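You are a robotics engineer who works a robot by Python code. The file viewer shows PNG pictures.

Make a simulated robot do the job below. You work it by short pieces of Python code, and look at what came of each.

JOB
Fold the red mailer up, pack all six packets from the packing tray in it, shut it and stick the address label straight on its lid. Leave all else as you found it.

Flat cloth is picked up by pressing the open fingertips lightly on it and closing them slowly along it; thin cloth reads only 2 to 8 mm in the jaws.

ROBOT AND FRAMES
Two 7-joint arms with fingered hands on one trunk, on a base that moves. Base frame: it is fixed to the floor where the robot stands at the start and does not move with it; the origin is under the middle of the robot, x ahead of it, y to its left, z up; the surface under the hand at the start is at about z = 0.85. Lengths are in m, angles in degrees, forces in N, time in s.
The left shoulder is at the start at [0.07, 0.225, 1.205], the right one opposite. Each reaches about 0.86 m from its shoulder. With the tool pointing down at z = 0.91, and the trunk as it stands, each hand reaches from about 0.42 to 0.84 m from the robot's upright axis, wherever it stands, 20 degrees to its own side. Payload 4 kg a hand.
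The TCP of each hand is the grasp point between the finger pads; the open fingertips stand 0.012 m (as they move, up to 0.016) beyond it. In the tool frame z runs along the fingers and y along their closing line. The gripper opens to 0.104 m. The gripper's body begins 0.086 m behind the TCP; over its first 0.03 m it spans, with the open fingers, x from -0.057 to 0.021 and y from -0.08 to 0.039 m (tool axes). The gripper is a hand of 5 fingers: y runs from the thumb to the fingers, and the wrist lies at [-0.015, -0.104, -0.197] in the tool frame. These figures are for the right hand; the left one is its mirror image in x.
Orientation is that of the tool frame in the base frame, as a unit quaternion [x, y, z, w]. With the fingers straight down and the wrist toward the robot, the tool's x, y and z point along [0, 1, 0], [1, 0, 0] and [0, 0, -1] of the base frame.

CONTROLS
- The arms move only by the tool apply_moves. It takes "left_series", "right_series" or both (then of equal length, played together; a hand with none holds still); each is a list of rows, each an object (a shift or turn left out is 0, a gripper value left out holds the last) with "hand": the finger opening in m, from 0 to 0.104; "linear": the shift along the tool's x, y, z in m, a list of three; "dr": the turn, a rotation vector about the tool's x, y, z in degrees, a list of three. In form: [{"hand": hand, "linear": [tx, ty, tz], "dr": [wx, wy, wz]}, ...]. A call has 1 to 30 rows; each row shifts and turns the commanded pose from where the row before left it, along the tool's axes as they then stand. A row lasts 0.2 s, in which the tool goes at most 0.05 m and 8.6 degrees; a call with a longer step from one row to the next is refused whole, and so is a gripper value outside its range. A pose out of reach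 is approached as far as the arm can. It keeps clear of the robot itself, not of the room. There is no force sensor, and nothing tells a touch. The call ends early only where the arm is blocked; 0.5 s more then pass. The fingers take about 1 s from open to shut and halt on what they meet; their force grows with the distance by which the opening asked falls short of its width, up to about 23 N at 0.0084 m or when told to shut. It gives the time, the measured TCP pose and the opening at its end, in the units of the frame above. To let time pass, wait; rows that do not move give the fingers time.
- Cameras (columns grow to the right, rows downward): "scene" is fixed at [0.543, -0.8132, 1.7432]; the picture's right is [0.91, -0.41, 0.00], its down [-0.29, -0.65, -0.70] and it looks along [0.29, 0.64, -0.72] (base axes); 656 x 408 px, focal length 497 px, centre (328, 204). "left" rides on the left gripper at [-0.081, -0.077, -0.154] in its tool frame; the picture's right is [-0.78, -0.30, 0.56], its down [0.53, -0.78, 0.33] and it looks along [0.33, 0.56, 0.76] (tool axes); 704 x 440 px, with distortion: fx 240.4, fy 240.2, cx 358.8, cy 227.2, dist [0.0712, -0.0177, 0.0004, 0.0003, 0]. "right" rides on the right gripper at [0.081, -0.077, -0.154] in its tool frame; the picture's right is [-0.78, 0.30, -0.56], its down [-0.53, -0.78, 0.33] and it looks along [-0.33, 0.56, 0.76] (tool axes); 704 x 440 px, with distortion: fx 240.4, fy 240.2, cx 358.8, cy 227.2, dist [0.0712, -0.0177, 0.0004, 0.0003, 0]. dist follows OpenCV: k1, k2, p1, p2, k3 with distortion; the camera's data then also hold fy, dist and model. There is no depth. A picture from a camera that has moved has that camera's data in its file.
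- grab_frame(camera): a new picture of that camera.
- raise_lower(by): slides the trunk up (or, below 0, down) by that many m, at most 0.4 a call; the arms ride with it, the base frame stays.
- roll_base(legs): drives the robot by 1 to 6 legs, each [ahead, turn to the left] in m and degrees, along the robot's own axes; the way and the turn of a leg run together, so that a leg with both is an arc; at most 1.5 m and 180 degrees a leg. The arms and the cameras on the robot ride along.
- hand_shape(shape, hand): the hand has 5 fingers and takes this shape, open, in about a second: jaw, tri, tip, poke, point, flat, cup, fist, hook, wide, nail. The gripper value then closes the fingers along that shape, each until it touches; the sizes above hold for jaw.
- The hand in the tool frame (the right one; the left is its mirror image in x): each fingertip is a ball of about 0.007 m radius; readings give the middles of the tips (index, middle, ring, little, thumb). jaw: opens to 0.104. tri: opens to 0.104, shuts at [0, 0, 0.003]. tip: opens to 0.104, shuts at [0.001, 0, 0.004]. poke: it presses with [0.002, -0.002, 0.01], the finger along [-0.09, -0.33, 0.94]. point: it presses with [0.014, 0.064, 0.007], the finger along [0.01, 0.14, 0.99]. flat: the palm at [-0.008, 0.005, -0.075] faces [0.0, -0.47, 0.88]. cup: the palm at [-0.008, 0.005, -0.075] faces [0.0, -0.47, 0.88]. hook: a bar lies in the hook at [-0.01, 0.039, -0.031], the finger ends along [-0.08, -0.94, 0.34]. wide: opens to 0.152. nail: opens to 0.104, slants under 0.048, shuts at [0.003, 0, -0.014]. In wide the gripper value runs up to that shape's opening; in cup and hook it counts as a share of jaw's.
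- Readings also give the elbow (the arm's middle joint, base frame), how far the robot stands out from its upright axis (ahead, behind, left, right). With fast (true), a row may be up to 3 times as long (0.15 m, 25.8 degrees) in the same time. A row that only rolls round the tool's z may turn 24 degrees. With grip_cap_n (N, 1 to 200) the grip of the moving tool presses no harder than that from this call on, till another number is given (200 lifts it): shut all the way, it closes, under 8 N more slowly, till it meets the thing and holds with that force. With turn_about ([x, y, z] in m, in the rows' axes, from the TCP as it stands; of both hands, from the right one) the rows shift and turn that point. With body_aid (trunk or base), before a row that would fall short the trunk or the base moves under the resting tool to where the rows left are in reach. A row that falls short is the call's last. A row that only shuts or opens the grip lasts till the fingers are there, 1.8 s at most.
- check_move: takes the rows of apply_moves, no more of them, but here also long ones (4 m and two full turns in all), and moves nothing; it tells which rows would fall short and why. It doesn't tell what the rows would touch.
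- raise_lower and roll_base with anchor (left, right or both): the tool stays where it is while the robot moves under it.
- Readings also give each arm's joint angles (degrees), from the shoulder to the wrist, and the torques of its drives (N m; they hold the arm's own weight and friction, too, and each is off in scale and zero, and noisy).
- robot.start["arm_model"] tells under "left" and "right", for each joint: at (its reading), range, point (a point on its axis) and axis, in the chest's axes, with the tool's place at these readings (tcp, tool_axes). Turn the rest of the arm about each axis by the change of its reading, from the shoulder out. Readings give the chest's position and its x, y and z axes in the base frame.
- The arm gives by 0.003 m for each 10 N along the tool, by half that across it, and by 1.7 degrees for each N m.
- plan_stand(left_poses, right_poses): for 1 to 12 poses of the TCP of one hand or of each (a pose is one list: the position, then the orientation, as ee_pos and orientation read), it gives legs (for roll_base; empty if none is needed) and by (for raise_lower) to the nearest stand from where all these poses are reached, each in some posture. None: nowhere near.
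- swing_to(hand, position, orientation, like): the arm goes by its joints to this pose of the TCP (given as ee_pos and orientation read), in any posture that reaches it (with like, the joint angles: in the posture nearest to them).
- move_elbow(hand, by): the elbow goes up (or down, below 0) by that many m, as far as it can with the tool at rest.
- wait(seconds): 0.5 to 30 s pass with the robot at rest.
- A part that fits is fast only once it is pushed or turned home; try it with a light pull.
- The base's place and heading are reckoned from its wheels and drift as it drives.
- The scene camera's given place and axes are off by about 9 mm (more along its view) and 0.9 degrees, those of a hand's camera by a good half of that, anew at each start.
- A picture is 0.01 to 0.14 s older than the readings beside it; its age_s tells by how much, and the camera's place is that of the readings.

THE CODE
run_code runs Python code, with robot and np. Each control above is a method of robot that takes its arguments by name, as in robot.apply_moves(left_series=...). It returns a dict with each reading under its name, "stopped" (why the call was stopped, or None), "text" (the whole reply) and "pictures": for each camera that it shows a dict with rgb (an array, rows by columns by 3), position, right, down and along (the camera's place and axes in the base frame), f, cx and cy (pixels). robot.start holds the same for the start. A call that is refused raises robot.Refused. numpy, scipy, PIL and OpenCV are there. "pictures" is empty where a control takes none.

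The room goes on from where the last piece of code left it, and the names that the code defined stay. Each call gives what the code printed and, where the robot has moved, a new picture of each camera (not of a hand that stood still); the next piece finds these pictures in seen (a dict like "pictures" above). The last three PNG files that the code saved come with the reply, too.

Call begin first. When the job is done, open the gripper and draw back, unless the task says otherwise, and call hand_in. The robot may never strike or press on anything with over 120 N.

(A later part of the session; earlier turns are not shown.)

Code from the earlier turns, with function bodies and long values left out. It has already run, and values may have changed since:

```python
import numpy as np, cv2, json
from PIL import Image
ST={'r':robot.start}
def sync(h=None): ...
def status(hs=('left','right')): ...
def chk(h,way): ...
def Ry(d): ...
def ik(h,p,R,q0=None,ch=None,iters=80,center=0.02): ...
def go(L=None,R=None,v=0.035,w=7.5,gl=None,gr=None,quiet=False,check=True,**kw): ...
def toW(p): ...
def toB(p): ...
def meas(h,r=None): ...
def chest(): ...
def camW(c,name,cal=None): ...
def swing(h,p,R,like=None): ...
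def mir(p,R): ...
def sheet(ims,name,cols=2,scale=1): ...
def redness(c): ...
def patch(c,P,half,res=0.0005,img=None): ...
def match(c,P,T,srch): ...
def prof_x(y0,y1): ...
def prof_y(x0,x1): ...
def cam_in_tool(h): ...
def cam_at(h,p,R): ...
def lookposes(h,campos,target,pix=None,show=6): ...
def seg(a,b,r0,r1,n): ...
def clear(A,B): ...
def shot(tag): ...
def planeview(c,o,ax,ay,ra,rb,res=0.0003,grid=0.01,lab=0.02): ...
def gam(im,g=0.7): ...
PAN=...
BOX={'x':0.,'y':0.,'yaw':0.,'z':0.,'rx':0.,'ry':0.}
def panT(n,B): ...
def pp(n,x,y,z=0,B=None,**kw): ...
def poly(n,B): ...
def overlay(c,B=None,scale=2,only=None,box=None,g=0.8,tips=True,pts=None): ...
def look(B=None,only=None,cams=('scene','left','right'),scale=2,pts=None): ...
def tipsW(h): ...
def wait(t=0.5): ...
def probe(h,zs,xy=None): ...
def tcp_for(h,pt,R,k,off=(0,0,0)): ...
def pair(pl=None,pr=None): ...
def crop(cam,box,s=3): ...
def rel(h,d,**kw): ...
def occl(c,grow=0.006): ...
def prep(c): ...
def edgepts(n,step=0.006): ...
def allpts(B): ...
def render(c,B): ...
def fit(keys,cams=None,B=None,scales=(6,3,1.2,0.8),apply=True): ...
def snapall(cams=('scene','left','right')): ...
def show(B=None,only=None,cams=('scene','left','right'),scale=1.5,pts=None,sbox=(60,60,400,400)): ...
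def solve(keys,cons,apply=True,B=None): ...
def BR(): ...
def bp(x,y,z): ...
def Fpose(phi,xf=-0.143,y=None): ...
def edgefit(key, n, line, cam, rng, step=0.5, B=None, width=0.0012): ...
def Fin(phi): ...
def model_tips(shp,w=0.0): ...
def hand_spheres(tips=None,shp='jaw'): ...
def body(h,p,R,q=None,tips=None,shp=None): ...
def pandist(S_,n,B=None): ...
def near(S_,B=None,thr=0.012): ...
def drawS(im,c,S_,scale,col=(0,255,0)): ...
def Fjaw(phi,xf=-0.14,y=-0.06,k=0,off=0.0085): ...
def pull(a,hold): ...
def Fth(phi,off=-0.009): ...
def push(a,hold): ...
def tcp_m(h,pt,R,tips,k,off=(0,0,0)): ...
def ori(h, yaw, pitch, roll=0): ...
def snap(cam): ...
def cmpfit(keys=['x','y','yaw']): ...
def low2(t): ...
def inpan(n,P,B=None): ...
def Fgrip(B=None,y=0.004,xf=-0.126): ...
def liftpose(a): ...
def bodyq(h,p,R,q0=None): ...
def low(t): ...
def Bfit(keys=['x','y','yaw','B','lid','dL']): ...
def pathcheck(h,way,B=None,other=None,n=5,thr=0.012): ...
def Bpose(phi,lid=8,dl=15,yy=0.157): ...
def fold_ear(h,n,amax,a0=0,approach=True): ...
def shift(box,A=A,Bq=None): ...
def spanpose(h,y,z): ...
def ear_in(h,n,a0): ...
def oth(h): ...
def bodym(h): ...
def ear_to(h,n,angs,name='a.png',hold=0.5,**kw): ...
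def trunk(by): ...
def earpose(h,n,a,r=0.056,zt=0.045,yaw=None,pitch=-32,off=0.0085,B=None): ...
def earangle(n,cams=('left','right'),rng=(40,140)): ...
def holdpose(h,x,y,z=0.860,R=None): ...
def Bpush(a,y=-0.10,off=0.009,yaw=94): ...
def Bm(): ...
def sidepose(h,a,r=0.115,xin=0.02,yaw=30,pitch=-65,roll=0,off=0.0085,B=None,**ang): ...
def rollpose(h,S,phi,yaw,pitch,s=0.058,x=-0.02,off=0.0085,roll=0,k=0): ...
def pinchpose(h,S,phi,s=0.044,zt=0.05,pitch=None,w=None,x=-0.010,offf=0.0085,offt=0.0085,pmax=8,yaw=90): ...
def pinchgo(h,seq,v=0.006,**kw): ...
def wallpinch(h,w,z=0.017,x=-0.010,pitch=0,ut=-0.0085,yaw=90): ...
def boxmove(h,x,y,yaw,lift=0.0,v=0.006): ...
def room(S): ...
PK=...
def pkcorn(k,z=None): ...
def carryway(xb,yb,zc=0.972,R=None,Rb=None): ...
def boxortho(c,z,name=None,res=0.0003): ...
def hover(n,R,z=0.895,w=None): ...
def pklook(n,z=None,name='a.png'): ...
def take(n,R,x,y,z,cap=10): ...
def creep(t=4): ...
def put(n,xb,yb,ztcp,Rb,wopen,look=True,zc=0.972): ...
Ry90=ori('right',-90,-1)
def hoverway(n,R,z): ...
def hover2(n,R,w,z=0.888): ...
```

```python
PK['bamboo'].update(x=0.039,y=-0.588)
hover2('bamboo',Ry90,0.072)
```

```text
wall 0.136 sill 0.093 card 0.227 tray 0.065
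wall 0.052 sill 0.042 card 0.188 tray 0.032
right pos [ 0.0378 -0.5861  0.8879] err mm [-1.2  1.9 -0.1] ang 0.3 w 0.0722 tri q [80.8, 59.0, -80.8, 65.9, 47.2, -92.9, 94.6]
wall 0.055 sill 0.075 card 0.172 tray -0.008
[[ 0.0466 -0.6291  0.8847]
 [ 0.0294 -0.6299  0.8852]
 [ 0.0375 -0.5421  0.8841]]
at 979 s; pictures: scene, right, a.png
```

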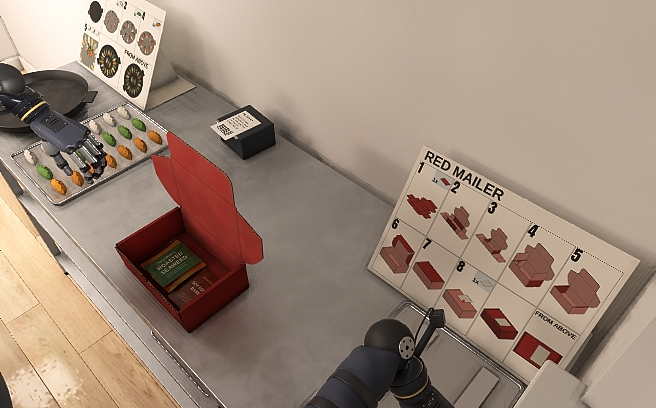

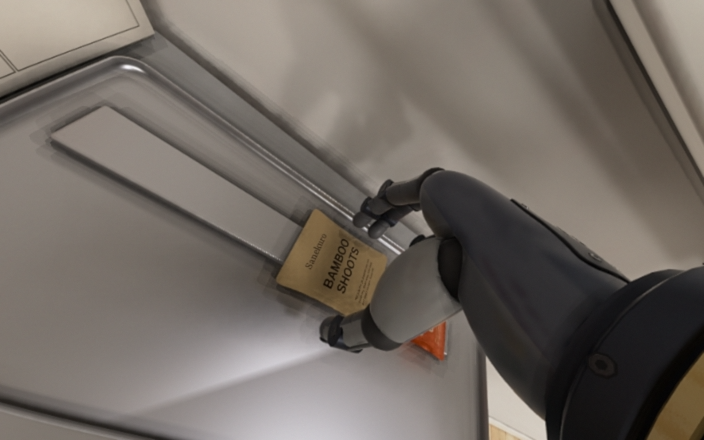

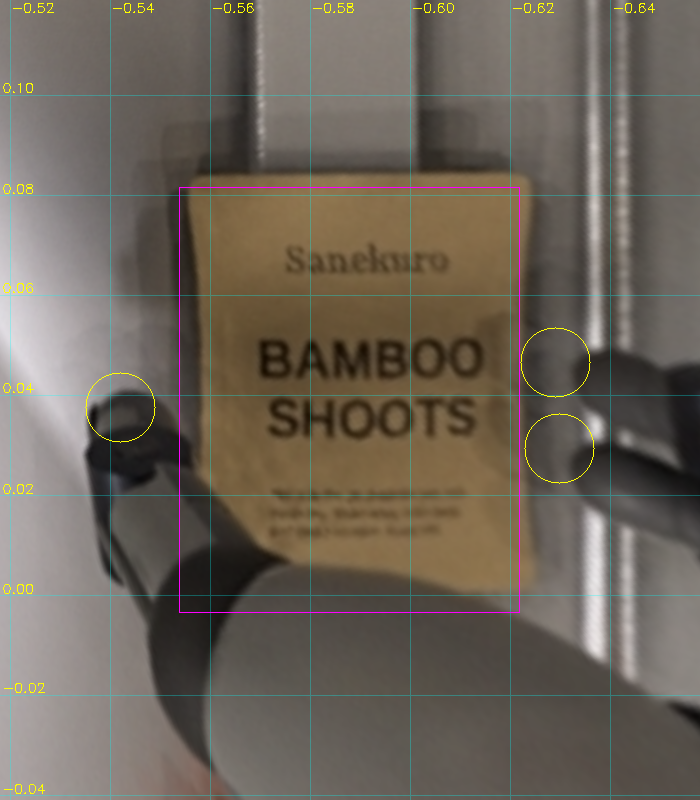

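```python
PK['bamboo'].update(x=0.042,y=-0.590)
go(R=(np.array([0.042,-0.5885,0.873]),Ry90),v=0.004);wait(0.5);print(tipsW('right')[[0,1,4]])
take('bamboo',Ry90,0.042,-0.5855,0.8675,cap=8)
a,b=creep(2)
```

```text
right pos [ 0.04   -0.5889  0.8721] err mm [-2.  -0.4 -0.9] ang 0.3 w 0.0726 tri q [79.2, 58.1, -80.9, 64.2, 47.0, -91.1, 95.0]
[[ 0.049  -0.6319  0.8686]
 [ 0.0318 -0.6328  0.8691]
 [ 0.0399 -0.5449  0.868 ]]
right pos [ 0.0411 -0.5848  0.8677] err mm [-0.9  0.7  0.2] ang 0.3 w 0.0726 tri q [78.7, 57.8, -80.8, 64.3, 46.9, -91.0, 95.6]
[[ 0.05   -0.6277  0.8644]
 [ 0.0328 -0.6285  0.8649]
 [ 0.0409 -0.5407  0.8638]]
right pos [ 0.041  -0.5848  0.8678] err mm [-1.   0.7  0.3] ang 0.3 w 0.0619 tri q [78.7, 57.8, -80.8, 64.3, 46.9, -91.0, 95.6]
[[ 0.0487 -0.6204  0.8645]
 [ 0.0317 -0.6212  0.8641]
 [ 0.0409 -0.5449  0.8643]]
right pos [ 0.039  -0.5827  0.8925] err mm [-1.   0.8 -0. ] ang 0.3 w 0.0619 tri q [80.8, 58.6, -79.7, 66.1, 46.7, -94.1, 94.4]
tips change mm [[0.0, 0.0, 0.0], [0.0, 0.0, 0.0], [0.0, 0.0, 0.0]] 0.0619
at 988 s; pictures: scene, right, a.png
```

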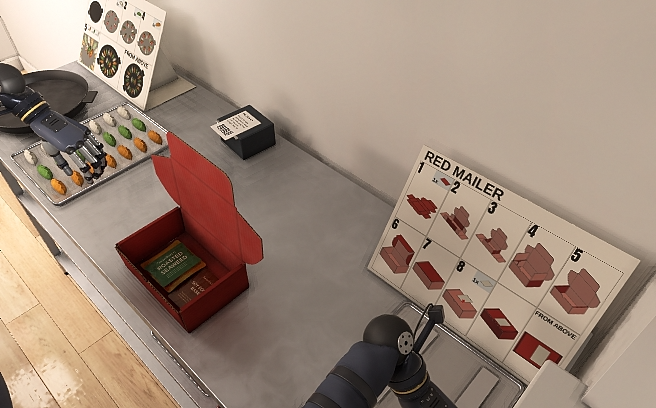

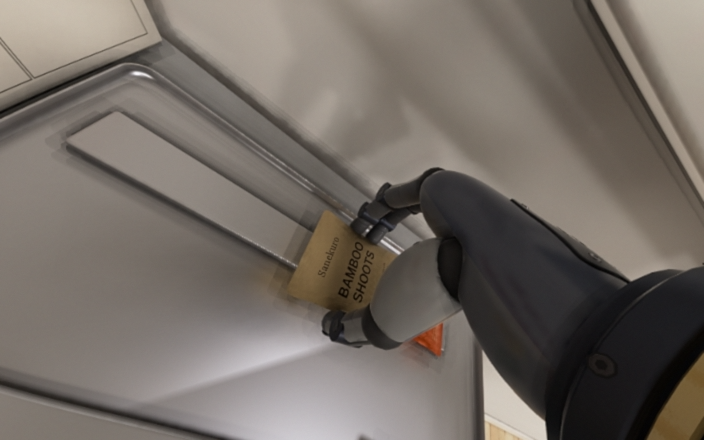

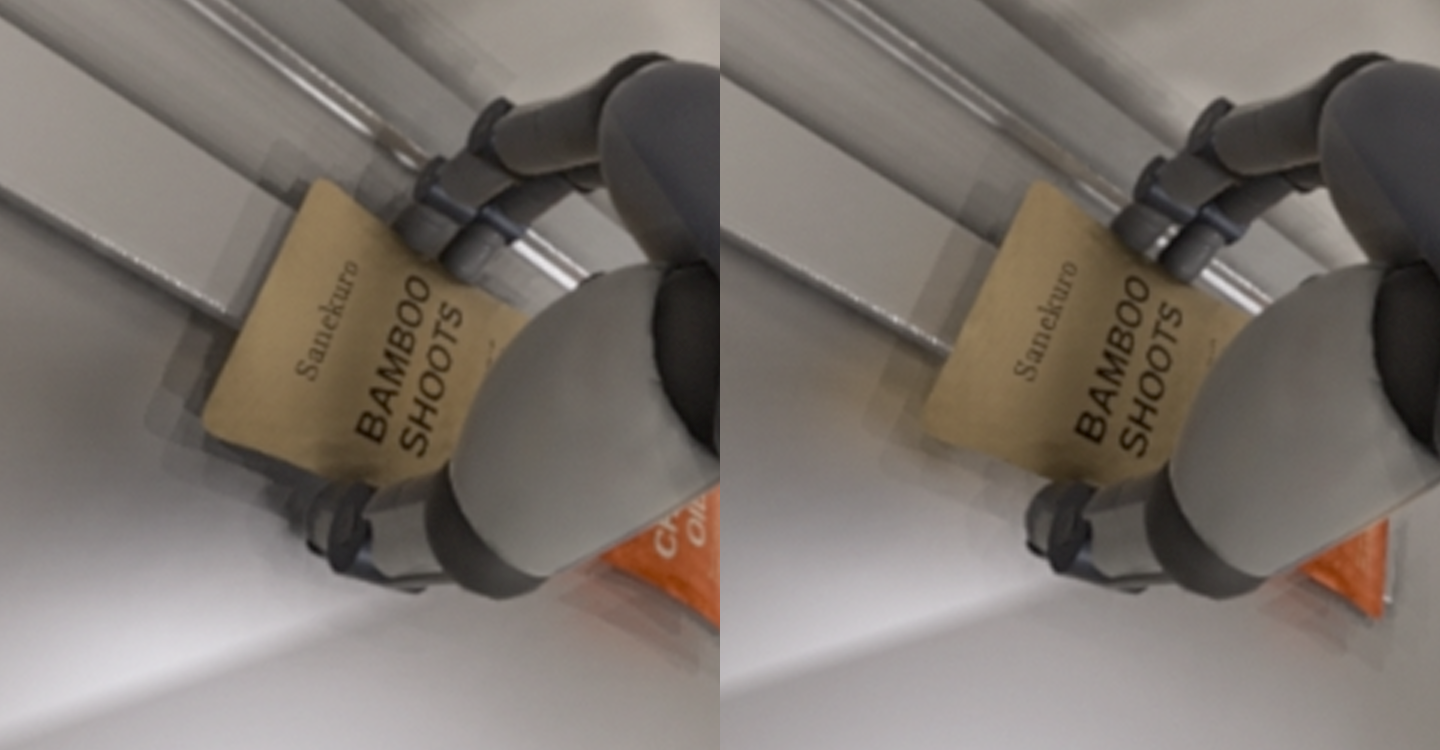

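```python
go(R=[(np.array([0.037,-0.575,0.92]),Ry90),(np.array([0.037,-0.46,0.925]),Ry90)],v=0.02,quiet=True)
put('bamboo',-0.005,-0.048,0.8792,BR()@ori('right',0,-1,-2),0.078)
```

```text
[]
w 0.0596
fit x=-0.0415(0.0001) y=0.0077(0.0002) yaw=-0.3(0.1) med res 0.70 n 560
right pos [-0.0458 -0.0419  0.8779] err mm [ 0.9 -1.5 -1.3] ang 0.2 w 0.0615 tri q [83.0, 28.7, -91.0, 119.7, 44.7, -91.2, 89.6]
fit x=-0.0410(0.0001) y=0.0087(0.0002) yaw=-0.3(0.1) med res 0.68 n 660
at 1007 s; pictures: scene, right, a.png, b.png
```

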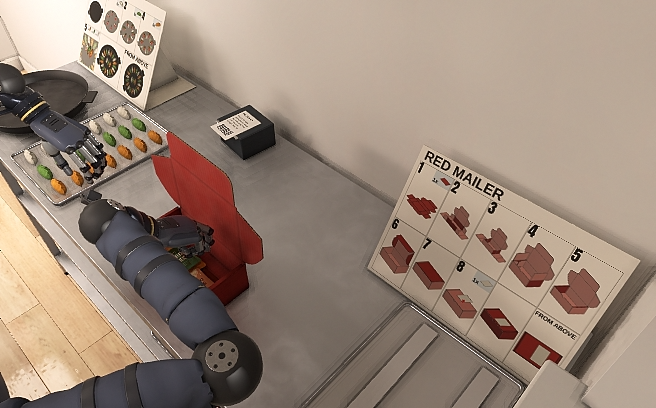

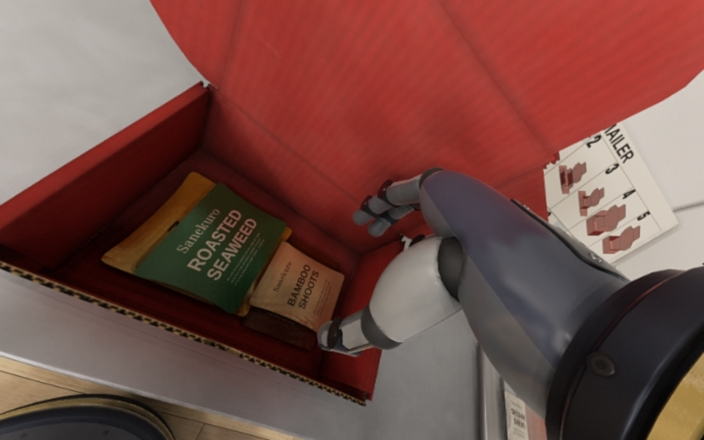

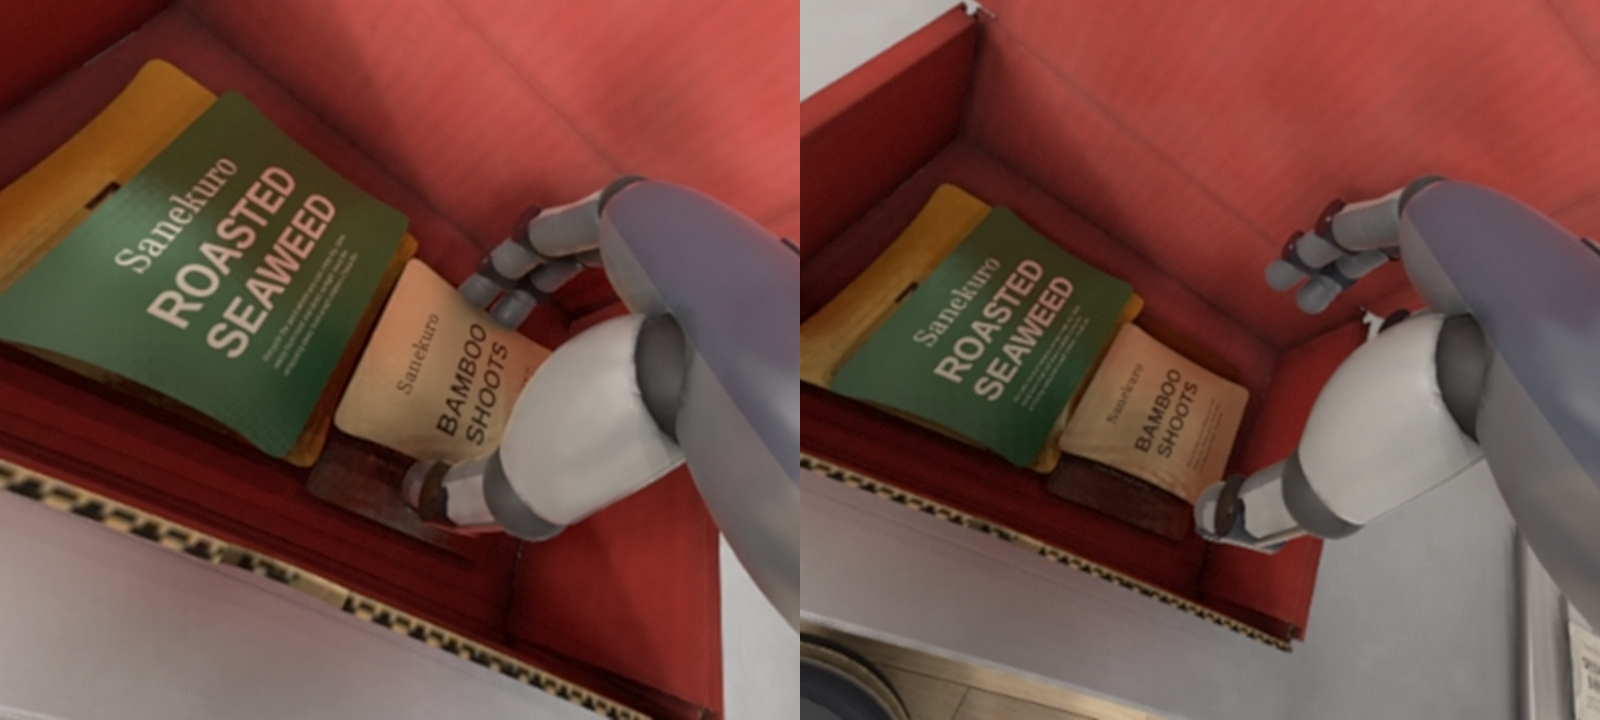

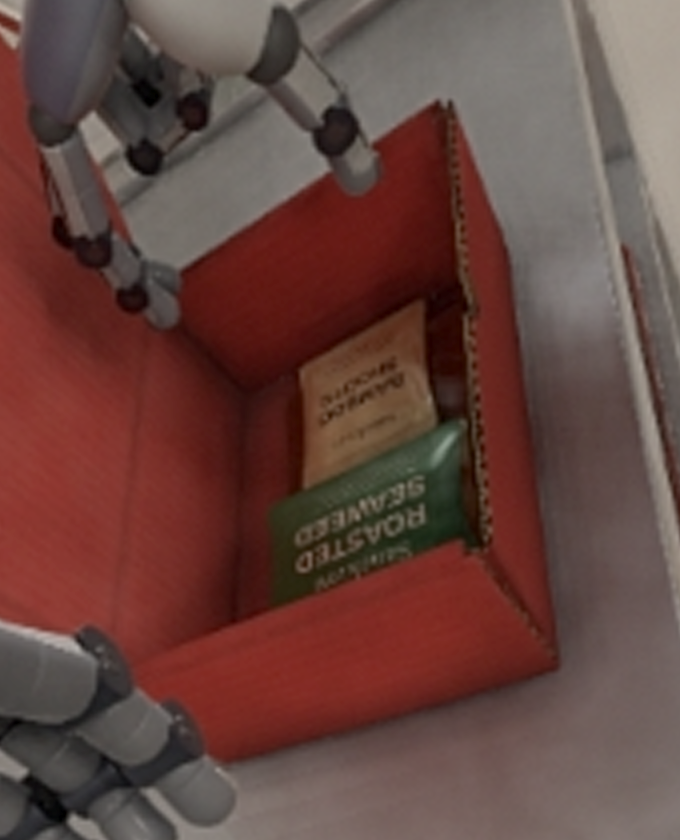

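```python
PK['sesame'].update(x=-0.060,y=-0.459)
hover2('sesame',Ry90,0.068)
```

```text
wall 0.135 sill 0.093 card 0.226 tray 0.064
wall 0.124 sill 0.081 card 0.276 tray 0.029
right pos [-0.0601 -0.4578  0.8885] err mm [-0.1  1.2  0.5] ang 0.2 w 0.0694 tri q [80.4, 69.0, -83.5, 106.1, 54.0, -109.8, 120.4]
wall 0.123 sill 0.078 card 0.262 tray -0.007
[[-0.0514 -0.4993  0.886 ]
 [-0.0693 -0.4986  0.886 ]
 [-0.0597 -0.4166  0.885 ]]
at 1014 s; pictures: scene, right, a.png
```

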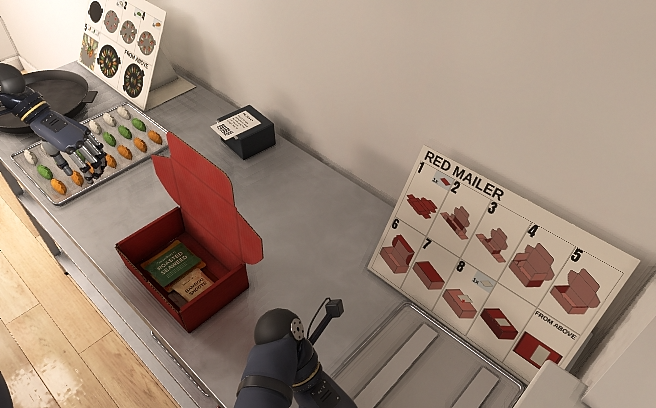

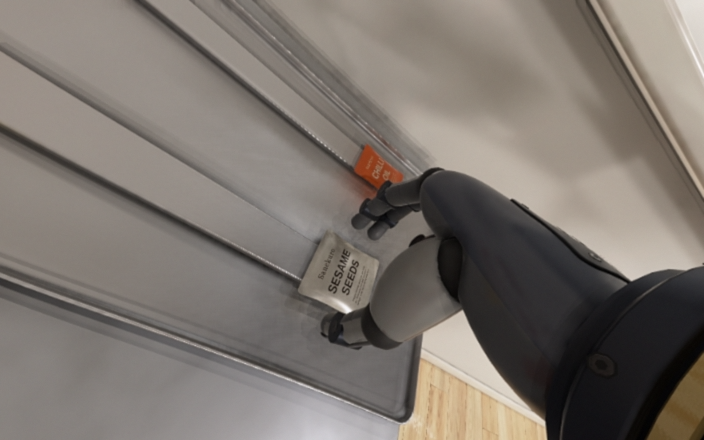

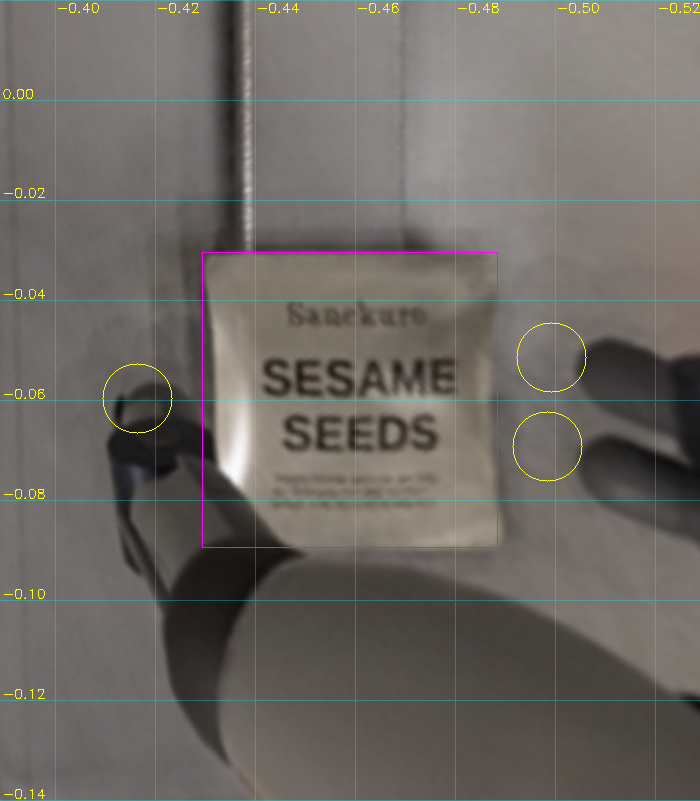

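```python
take('sesame',Ry90,-0.060,-0.460,0.8668,cap=6)
a,b=creep(2)
assert abs(ST['r']['right_gripper_width']-0.052)<0.008
Image.open('a.png').save('c.png')
put('sesame',-0.005,0.033,0.8972,BR()@ori('right',0,-1),0.066)
```

```text
right pos [-0.0593 -0.4584  0.8671] err mm [0.7 1.6 0.3] ang 0.3 w 0.0694 tri q [78.0, 68.8, -84.2, 105.8, 52.6, -107.7, 122.2]
[[-0.0509 -0.4999  0.8644]
 [-0.0688 -0.4991  0.8643]
 [-0.0588 -0.4171  0.8632]]
right pos [-0.0595 -0.4584  0.8672] err mm [0.5 1.6 0.4] ang 0.2 w 0.0513 tri q [78.0, 68.8, -84.2, 105.8, 52.7, -107.7, 122.2]
[[-0.0506 -0.4903  0.8639]
 [-0.0689 -0.4895  0.8633]
 [-0.0599 -0.4224  0.8632]]
right pos [-0.0618 -0.4565  0.8923] err mm [0.2 1.5 0.5] ang 0.2 w 0.0506 tri q [80.0, 69.2, -82.4, 106.9, 53.9, -110.9, 120.8]
tips change mm [[0.0, 0.0, 0.0], [0.0, 0.0, 0.0], [0.0, 0.0, 0.0]] 0.051
[]
w 0.0514
fit x=-0.0415(0.0001) y=0.0082(0.0002) yaw=-0.3(0.1) med res 0.74 n 576
right pos [-0.0471  0.0418  0.8982] err mm [-0.8  0.5  1. ] ang 0.3 w 0.0512 tri q [86.0, 14.9, -90.1, 111.2, 48.2, -93.6, 94.3]
fit x=-0.0406(0.0001) y=0.0086(0.0002) yaw=-0.3(0.1) med res 0.76 n 655
at 1040 s; pictures: scene, right, c.png, a.png, b.png
```

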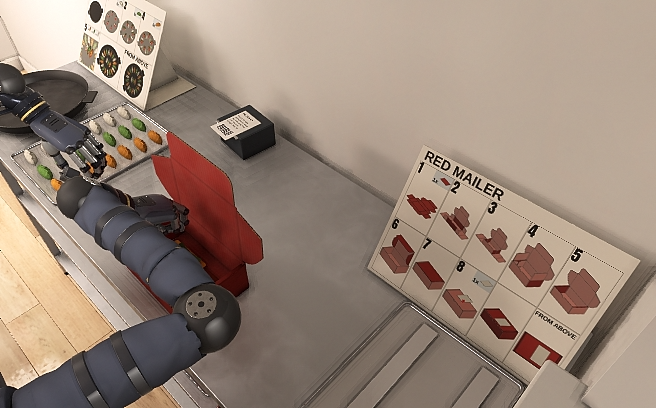

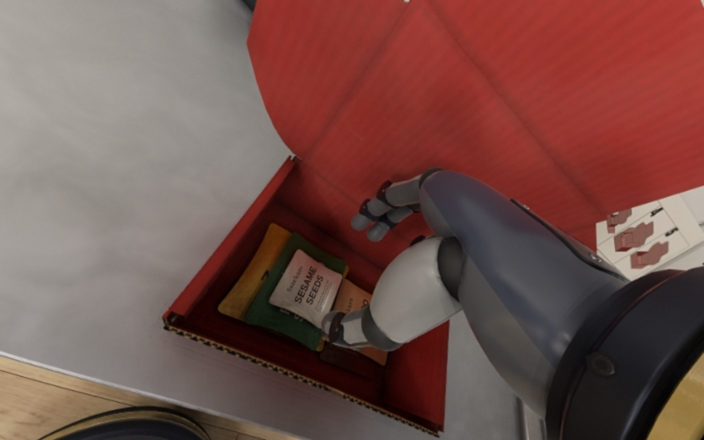

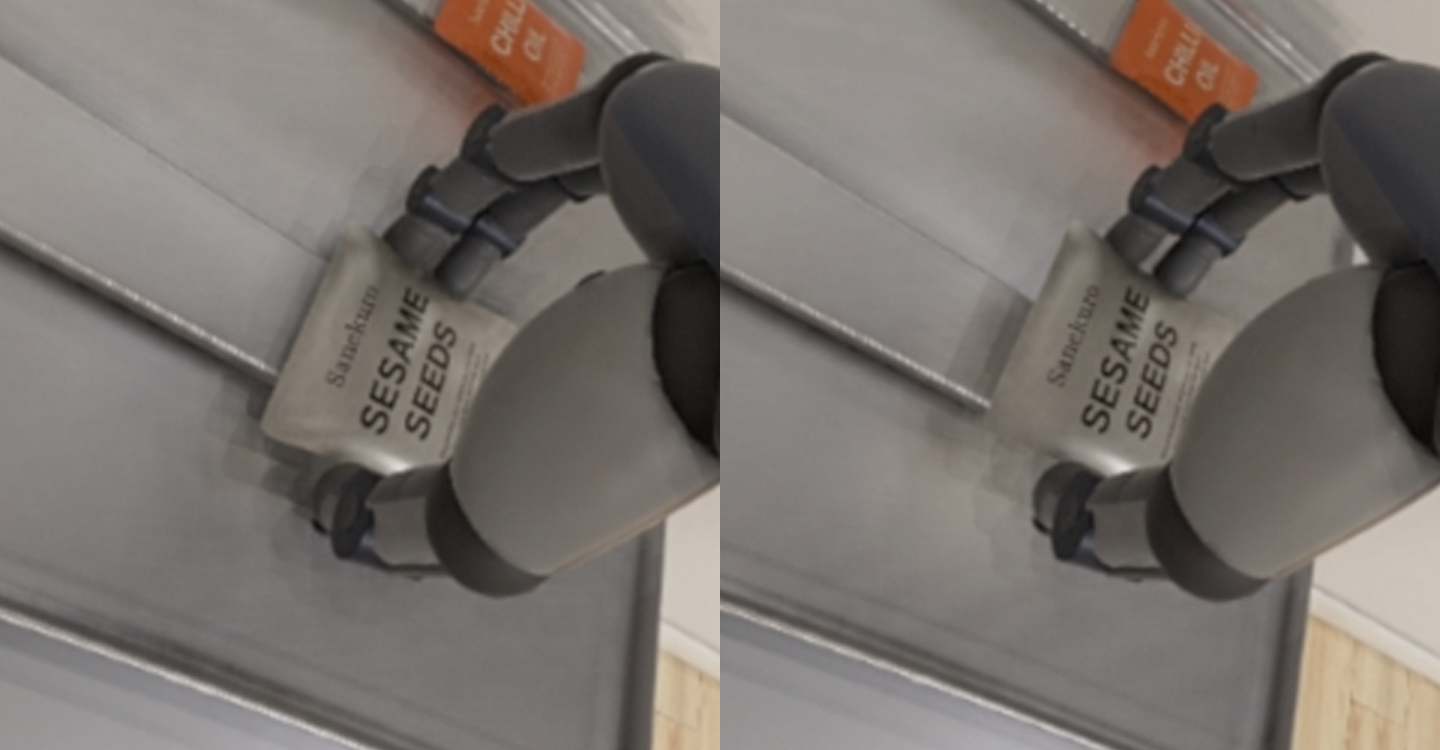

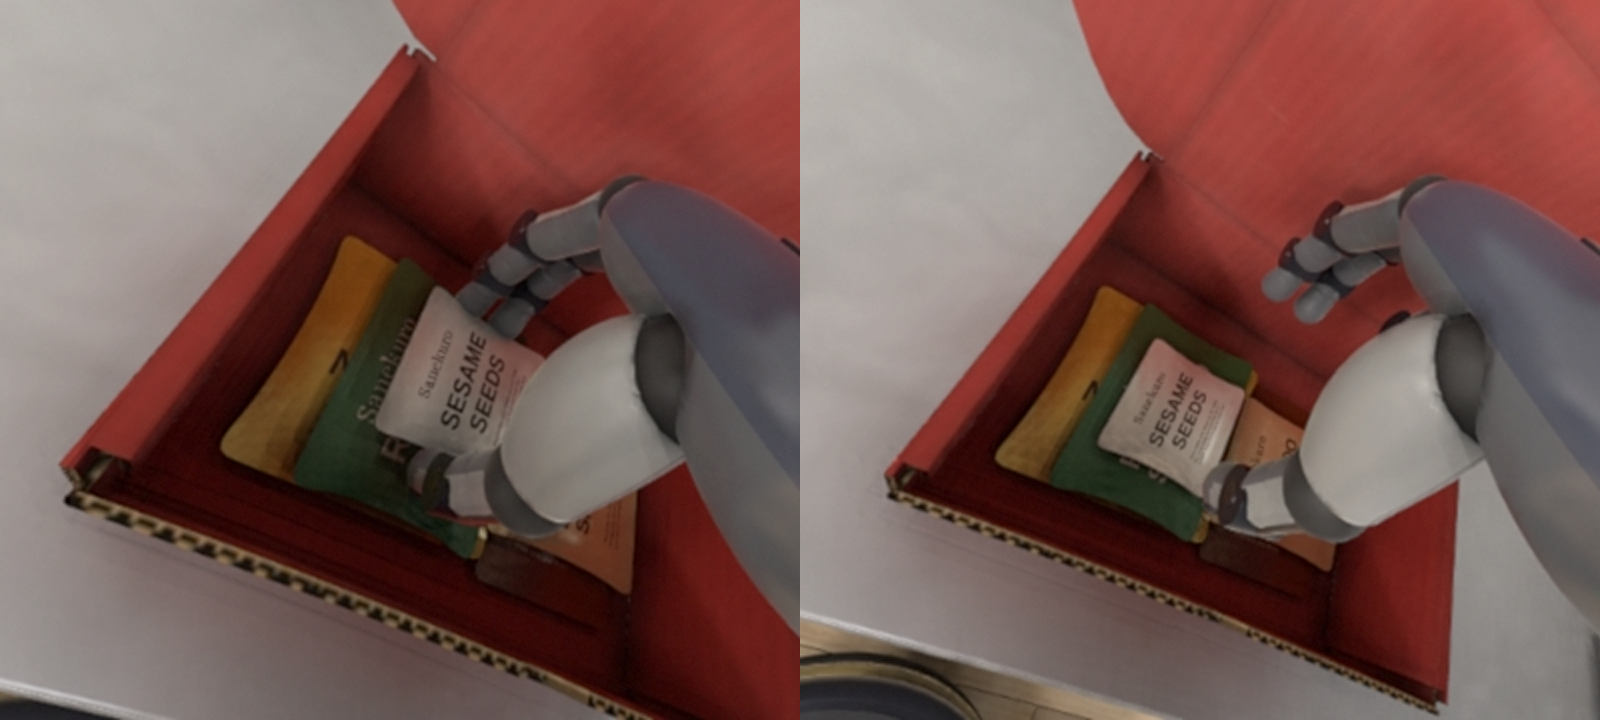

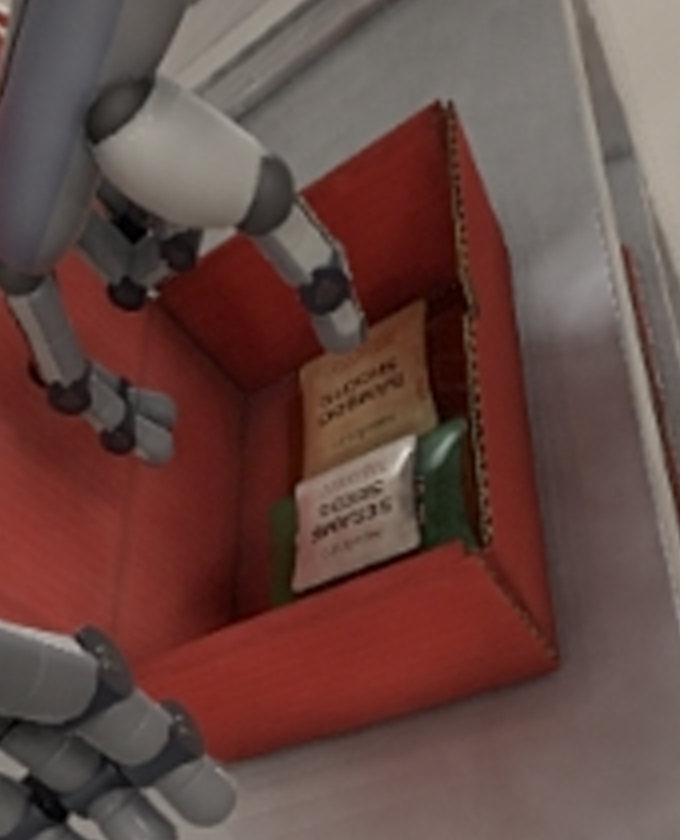

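```python
PK['chili'].update(x=-0.060,y=-0.587)
hover2('chili',Ry90,0.057)
```

```text
wall 0.136 sill 0.094 card 0.232 tray 0.066
wall 0.059 sill 0.044 card 0.277 tray 0.032
right pos [-0.0591 -0.5868  0.8862] err mm [ 0.9  0.2 -1.8] ang 0.3 w 0.0574 tri q [78.5, 76.9, -82.6, 91.3, 50.4, -95.2, 102.7]
wall 0.058 sill 0.065 card 0.260 tray -0.010
[[-0.0508 -0.6222  0.883 ]
 [-0.0679 -0.6217  0.8827]
 [-0.059  -0.55    0.8822]]
at 1049 s; pictures: scene, right, a.png
```

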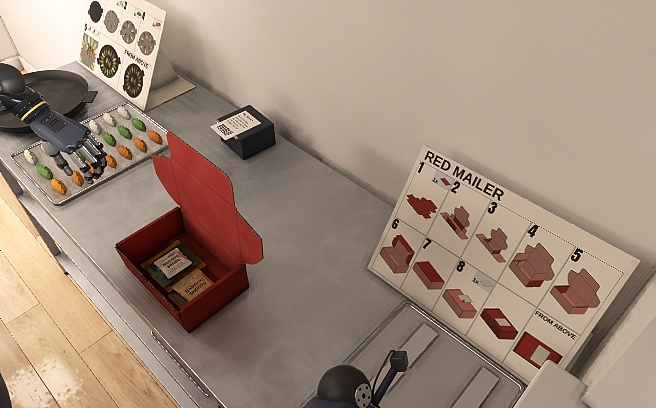

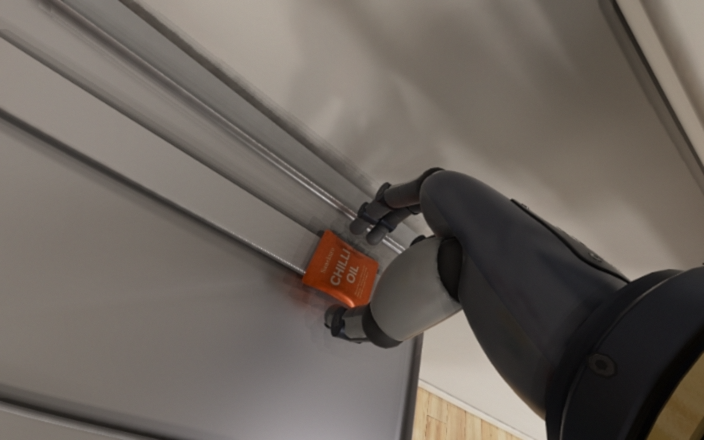

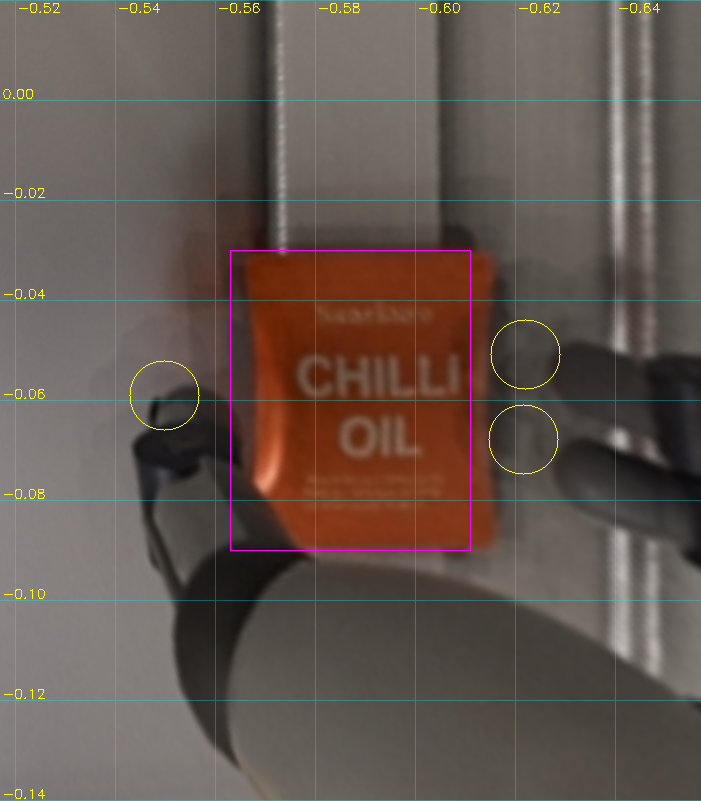

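```python
go(R=(np.array([-0.0605,-0.590,0.883]),Ry90),v=0.003,quiet=True)
take('chili',Ry90,-0.0605,-0.590,0.869,cap=6)
a,b=creep(2)
```

```text
right pos [-0.0593 -0.5898  0.8668] err mm [ 1.2  0.2 -2.2] ang 0.3 w 0.0574 tri q [76.3, 76.6, -83.2, 90.5, 50.0, -92.7, 103.9]
[[-0.0512 -0.6253  0.8637]
 [-0.0683 -0.6248  0.8634]
 [-0.0594 -0.5531  0.8629]]
right pos [-0.0596 -0.5899  0.8671] err mm [ 0.9  0.1 -1.9] ang 0.3 w 0.0422 tri q [76.4, 76.7, -83.2, 90.5, 50.0, -92.7, 103.9]
[[-0.0515 -0.617   0.8634]
 [-0.0696 -0.6168  0.8622]
 [-0.0603 -0.5595  0.8638]]
right pos [-0.0624 -0.5878  0.8922] err mm [ 0.1  0.2 -1.8] ang 0.3 w 0.0419 tri q [78.3, 77.4, -81.3, 91.9, 50.4, -96.0, 102.1]
tips change mm [[0.0, 0.0, 0.0], [0.0, 0.0, 0.0], [0.0, 0.0, 0.0]] 0.0419
at 1057 s; pictures: scene, right, a.png
```

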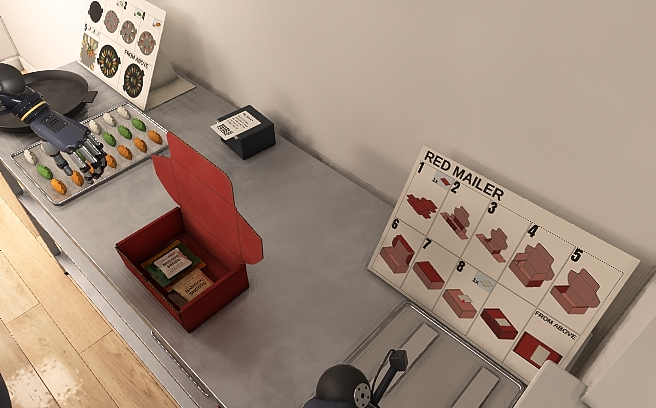

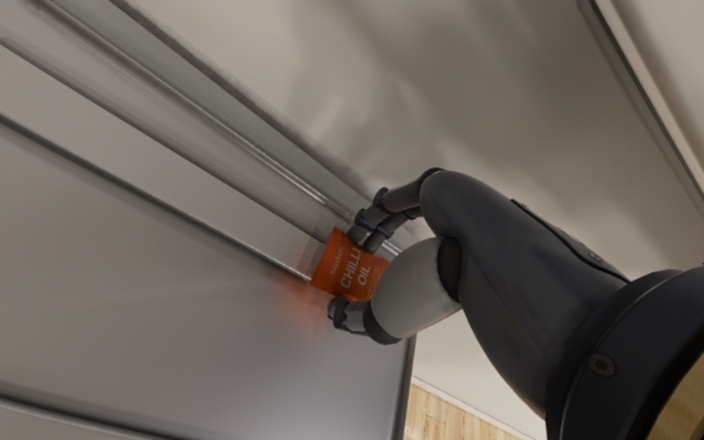

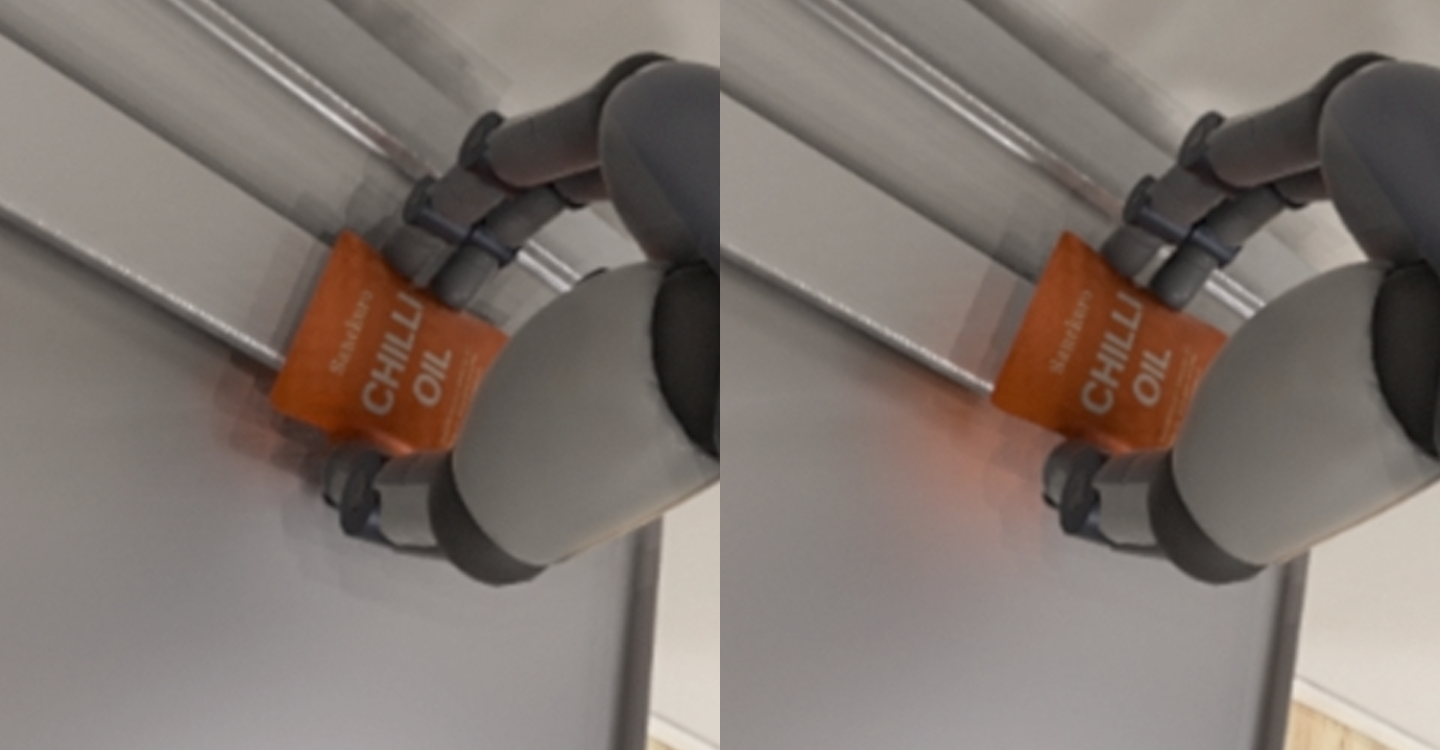

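```python
go(R=[(np.array([-0.06,-0.575,0.92]),Ry90),(np.array([-0.04,-0.47,0.922]),ori('right',-80,0))],v=0.02,quiet=True)
put('chili',-0.005,-0.041,0.8955,BR()@ori('right',0,-1),0.056)
print('tray shift',shift((330,295,420,330)),'card shift',shift((400,150,640,300)))
```

```text
[]
w 0.0411
fit x=-0.0418(0.0001) y=0.0077(0.0002) yaw=-0.3(0.1) med res 0.69 n 560
right pos [-0.0462 -0.0337  0.8964] err mm [ 0.8 -0.4  0.9] ang 0.4 w 0.0414 tri q [82.7, 28.3, -86.5, 119.9, 46.6, -93.2, 88.7]
fit x=-0.0409(0.0001) y=0.0072(0.0002) yaw=-0.3(0.1) med res 0.72 n 610
tray shift (0, 0, 0.67) card shift (0, 0, 0.97)
at 1075 s; pictures: scene, right, a.png, b.png
```

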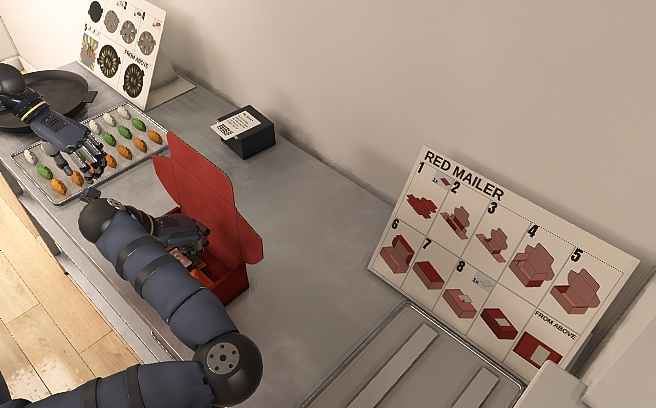

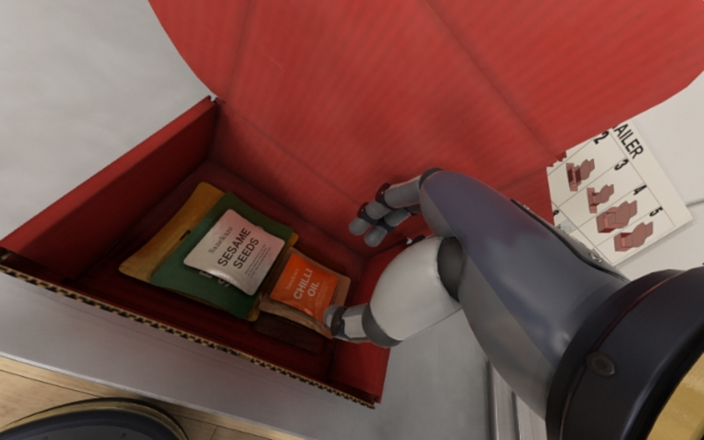

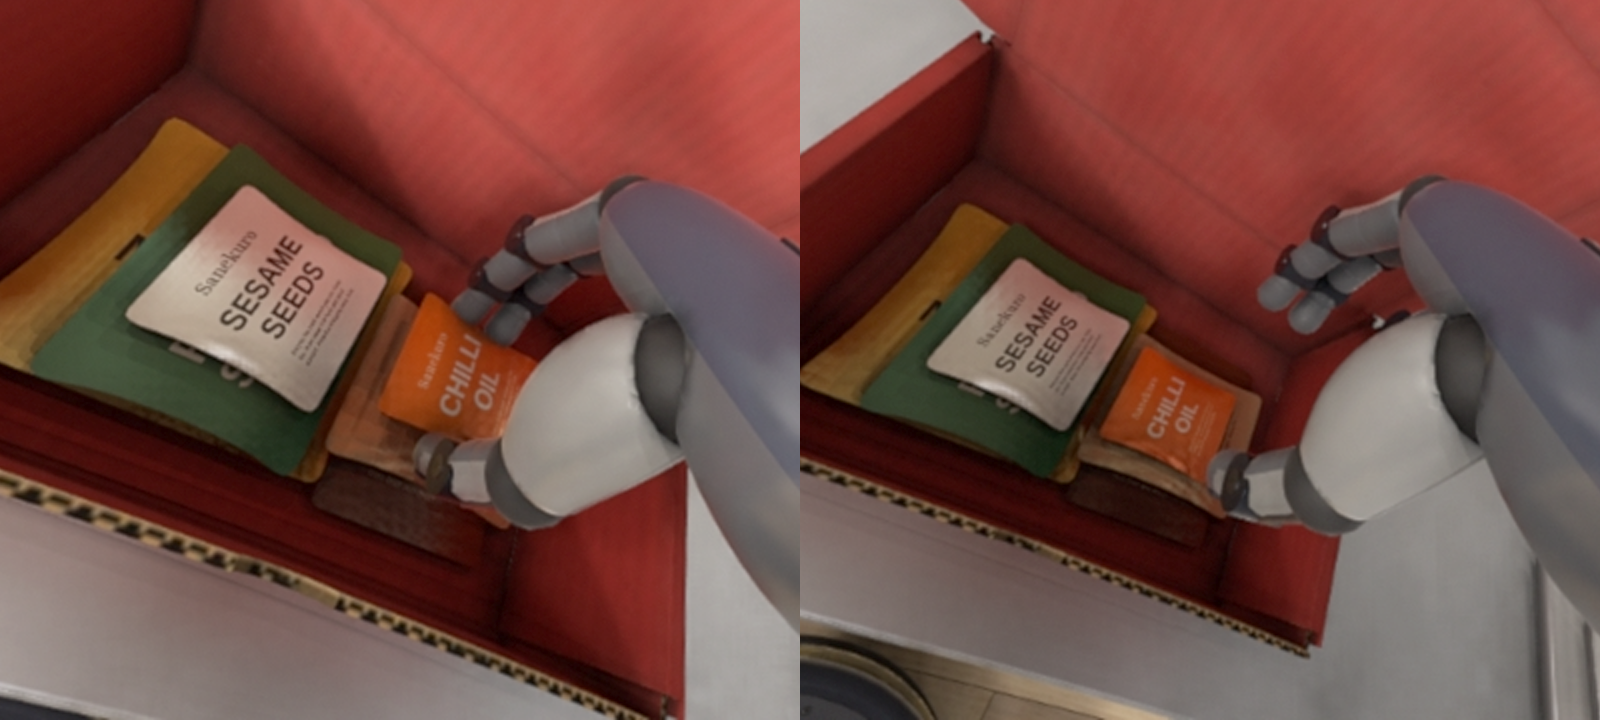

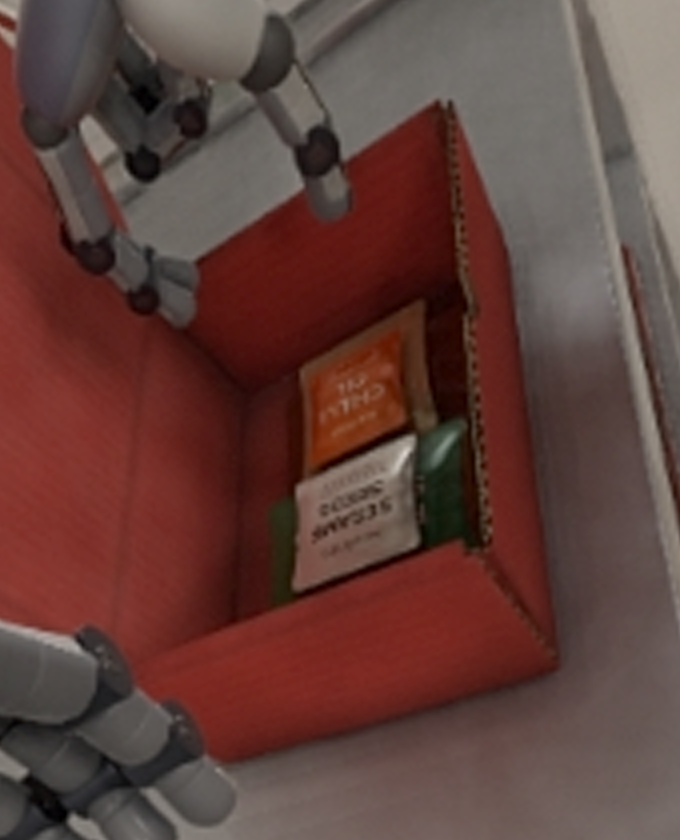

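```python
print(PAN['dR']);print(PAN['tuck']);print(PAN['lid'])
go(R=(np.array([-0.075,-0.04,1.03]),ori('right',10,-15)),v=0.02,quiet=True)
trunk(0.13);status()
snapall();fit(['x','y','yaw','B','lid','tuck','dL','dR','F'],scales=(3,1))
def tuckpose(t,lid,pitch,s=0.058,y=0.0):
    b=dict(BOX,tuck=t,lid=lid);R=BR()@ori('right',0,pitch)
    return pp('tuck',0.305+s,y,0,B=b)-R@np.array([0,0,0.003]),R,b
L0=BOX['lid'];TS=[(0,L0,-15),(8,L0+6,-20),(18,L0+8,-28),(32,L0+6,-38),(50,L0+2,-50),(75,L0-3,-64),(98,L0-5,-74)]
q=None
for a in TS:
    p,R,b=tuckpose(*a);q,e,ea,mg=ik('right',p,R,q0=q,iters=40,center=0.003);S=body('right',p,R,q,tips=np.array([[0.0088,0.0085,0.004],[-0.0088,0.0085,0.004],[-0.0244,-0.0076,-0.054],[-0.0356,-0.0084,-0.061],[0,-0.0085,0.003]]),shp='tri')
    print(np.round(a),np.round(p,3),'%.3f %.0f'%(e,mg),np.round(q),near(S,b,0.01),'%.3f'%clear(S,bodym('left')))
p,R,b=tuckpose(*TS[0])
wayT=[(np.array([-0.05,-0.01,1.17]),R),(p+[0,0,0.04],R),(p,R)]
pathcheck('right',wayT,other=bodym('left'));chk('right',wayT+[tuckpose(*a)[:2] for a in TS[1:]])
```

```text
('lid', ((0, -0.107), (-1, 0)), [(0.157, -0.107), (0.159, -0.12), (0.168, -0.135), (0.19, -0.157), (0.222, -0.176), (0.274, -0.176), (0.298, -0.107)])
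('lid', ((0.305, 0), (0, -1)), [(0.305, -0.102), (0.358, -0.102), (0.372, -0.096), (0.377, -0.083), (0.377, 0.083), (0.372, 0.096), (0.358, 0.102), (0.305, 0.102)])
('B', ((0.1545, 0), (0, -1)), [(0.1545, -0.107), (0.305, -0.107), (0.305, 0.107), (0.1545, 0.107)])
None [-0.5338  0.0124  1.2431]
left pos [-0.0893  0.2686  1.0219] err mm [0. 0. 0.] ang 0.0 w 0.0491 jaw q [40.8, 75.1, -40.4, 115.3, 105.7, -62.0, -39.5]
right pos [-0.0755 -0.0407  1.0305] err mm [0. 0. 0.] ang 0.0 w 0.0571 tri q [80.5, 34.8, -91.9, 135.0, 27.3, -89.8, 89.5]
fit x=-0.0419(0.0002) y=0.0073(0.0002) yaw=-0.4(0.1) B=84.0(0.6) lid=2.8(0.8) tuck=1.4(0.8) dL=9.4(1.0) dR=1.3(0.7) F=87.7(0.7) med res 0.66 n 723
[  0.   3. -15.] [0.053 0.007 1.14 ] 0.000 26 [ 94.  20. -84. 104.  44. -89.  82.] ['tuck -1#72'] 0.198
[  8.   9. -20.] [0.023 0.007 1.138] 0.000 22 [ 96.  21. -88. 113.  40. -93.  89.] ['tuck -0#72'] 0.189
[ 18.  11. -28.] [0.005 0.007 1.134] 0.000 19 [ 96.  20. -93. 120.  30. -96.  97.] ['tuck -0#72'] 0.178
[ 32.   9. -38.] [-0.     0.007  1.129] 0.000 14 [  94.   19.  -99.  124.   16. -101.  102.] ['tuck -0#72'] 0.165
[ 50.   5. -50.] [-0.001  0.007  1.119] 0.000 9 [  88.   18. -104.  125.   -3. -106.  103.] ['tuck -0#72'] 0.152
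[ 75.  -0. -64.] [0.001 0.007 1.1  ] 0.000 8 [  77.   18. -108.  120.  -30. -107.   99.] ['tuck -0#72'] 0.142
[ 98.  -2. -74.] [0.003 0.007 1.078] 0.000 13 [  63.   19. -104.  113.  -52. -102.   96.] ['tuck -1#72'] 0.136
every row is in reach
right fingertips at the last pose, as now bent (base frame): [[0.589, -0.059, 1.111], [0.596, -0.074, 1.111], [0.538, -0.117, 1.087], [0.537, -0.129, 1.088], [0.573, -0.075, 1.042]]
at 1080 s; pictures: scene, right
```

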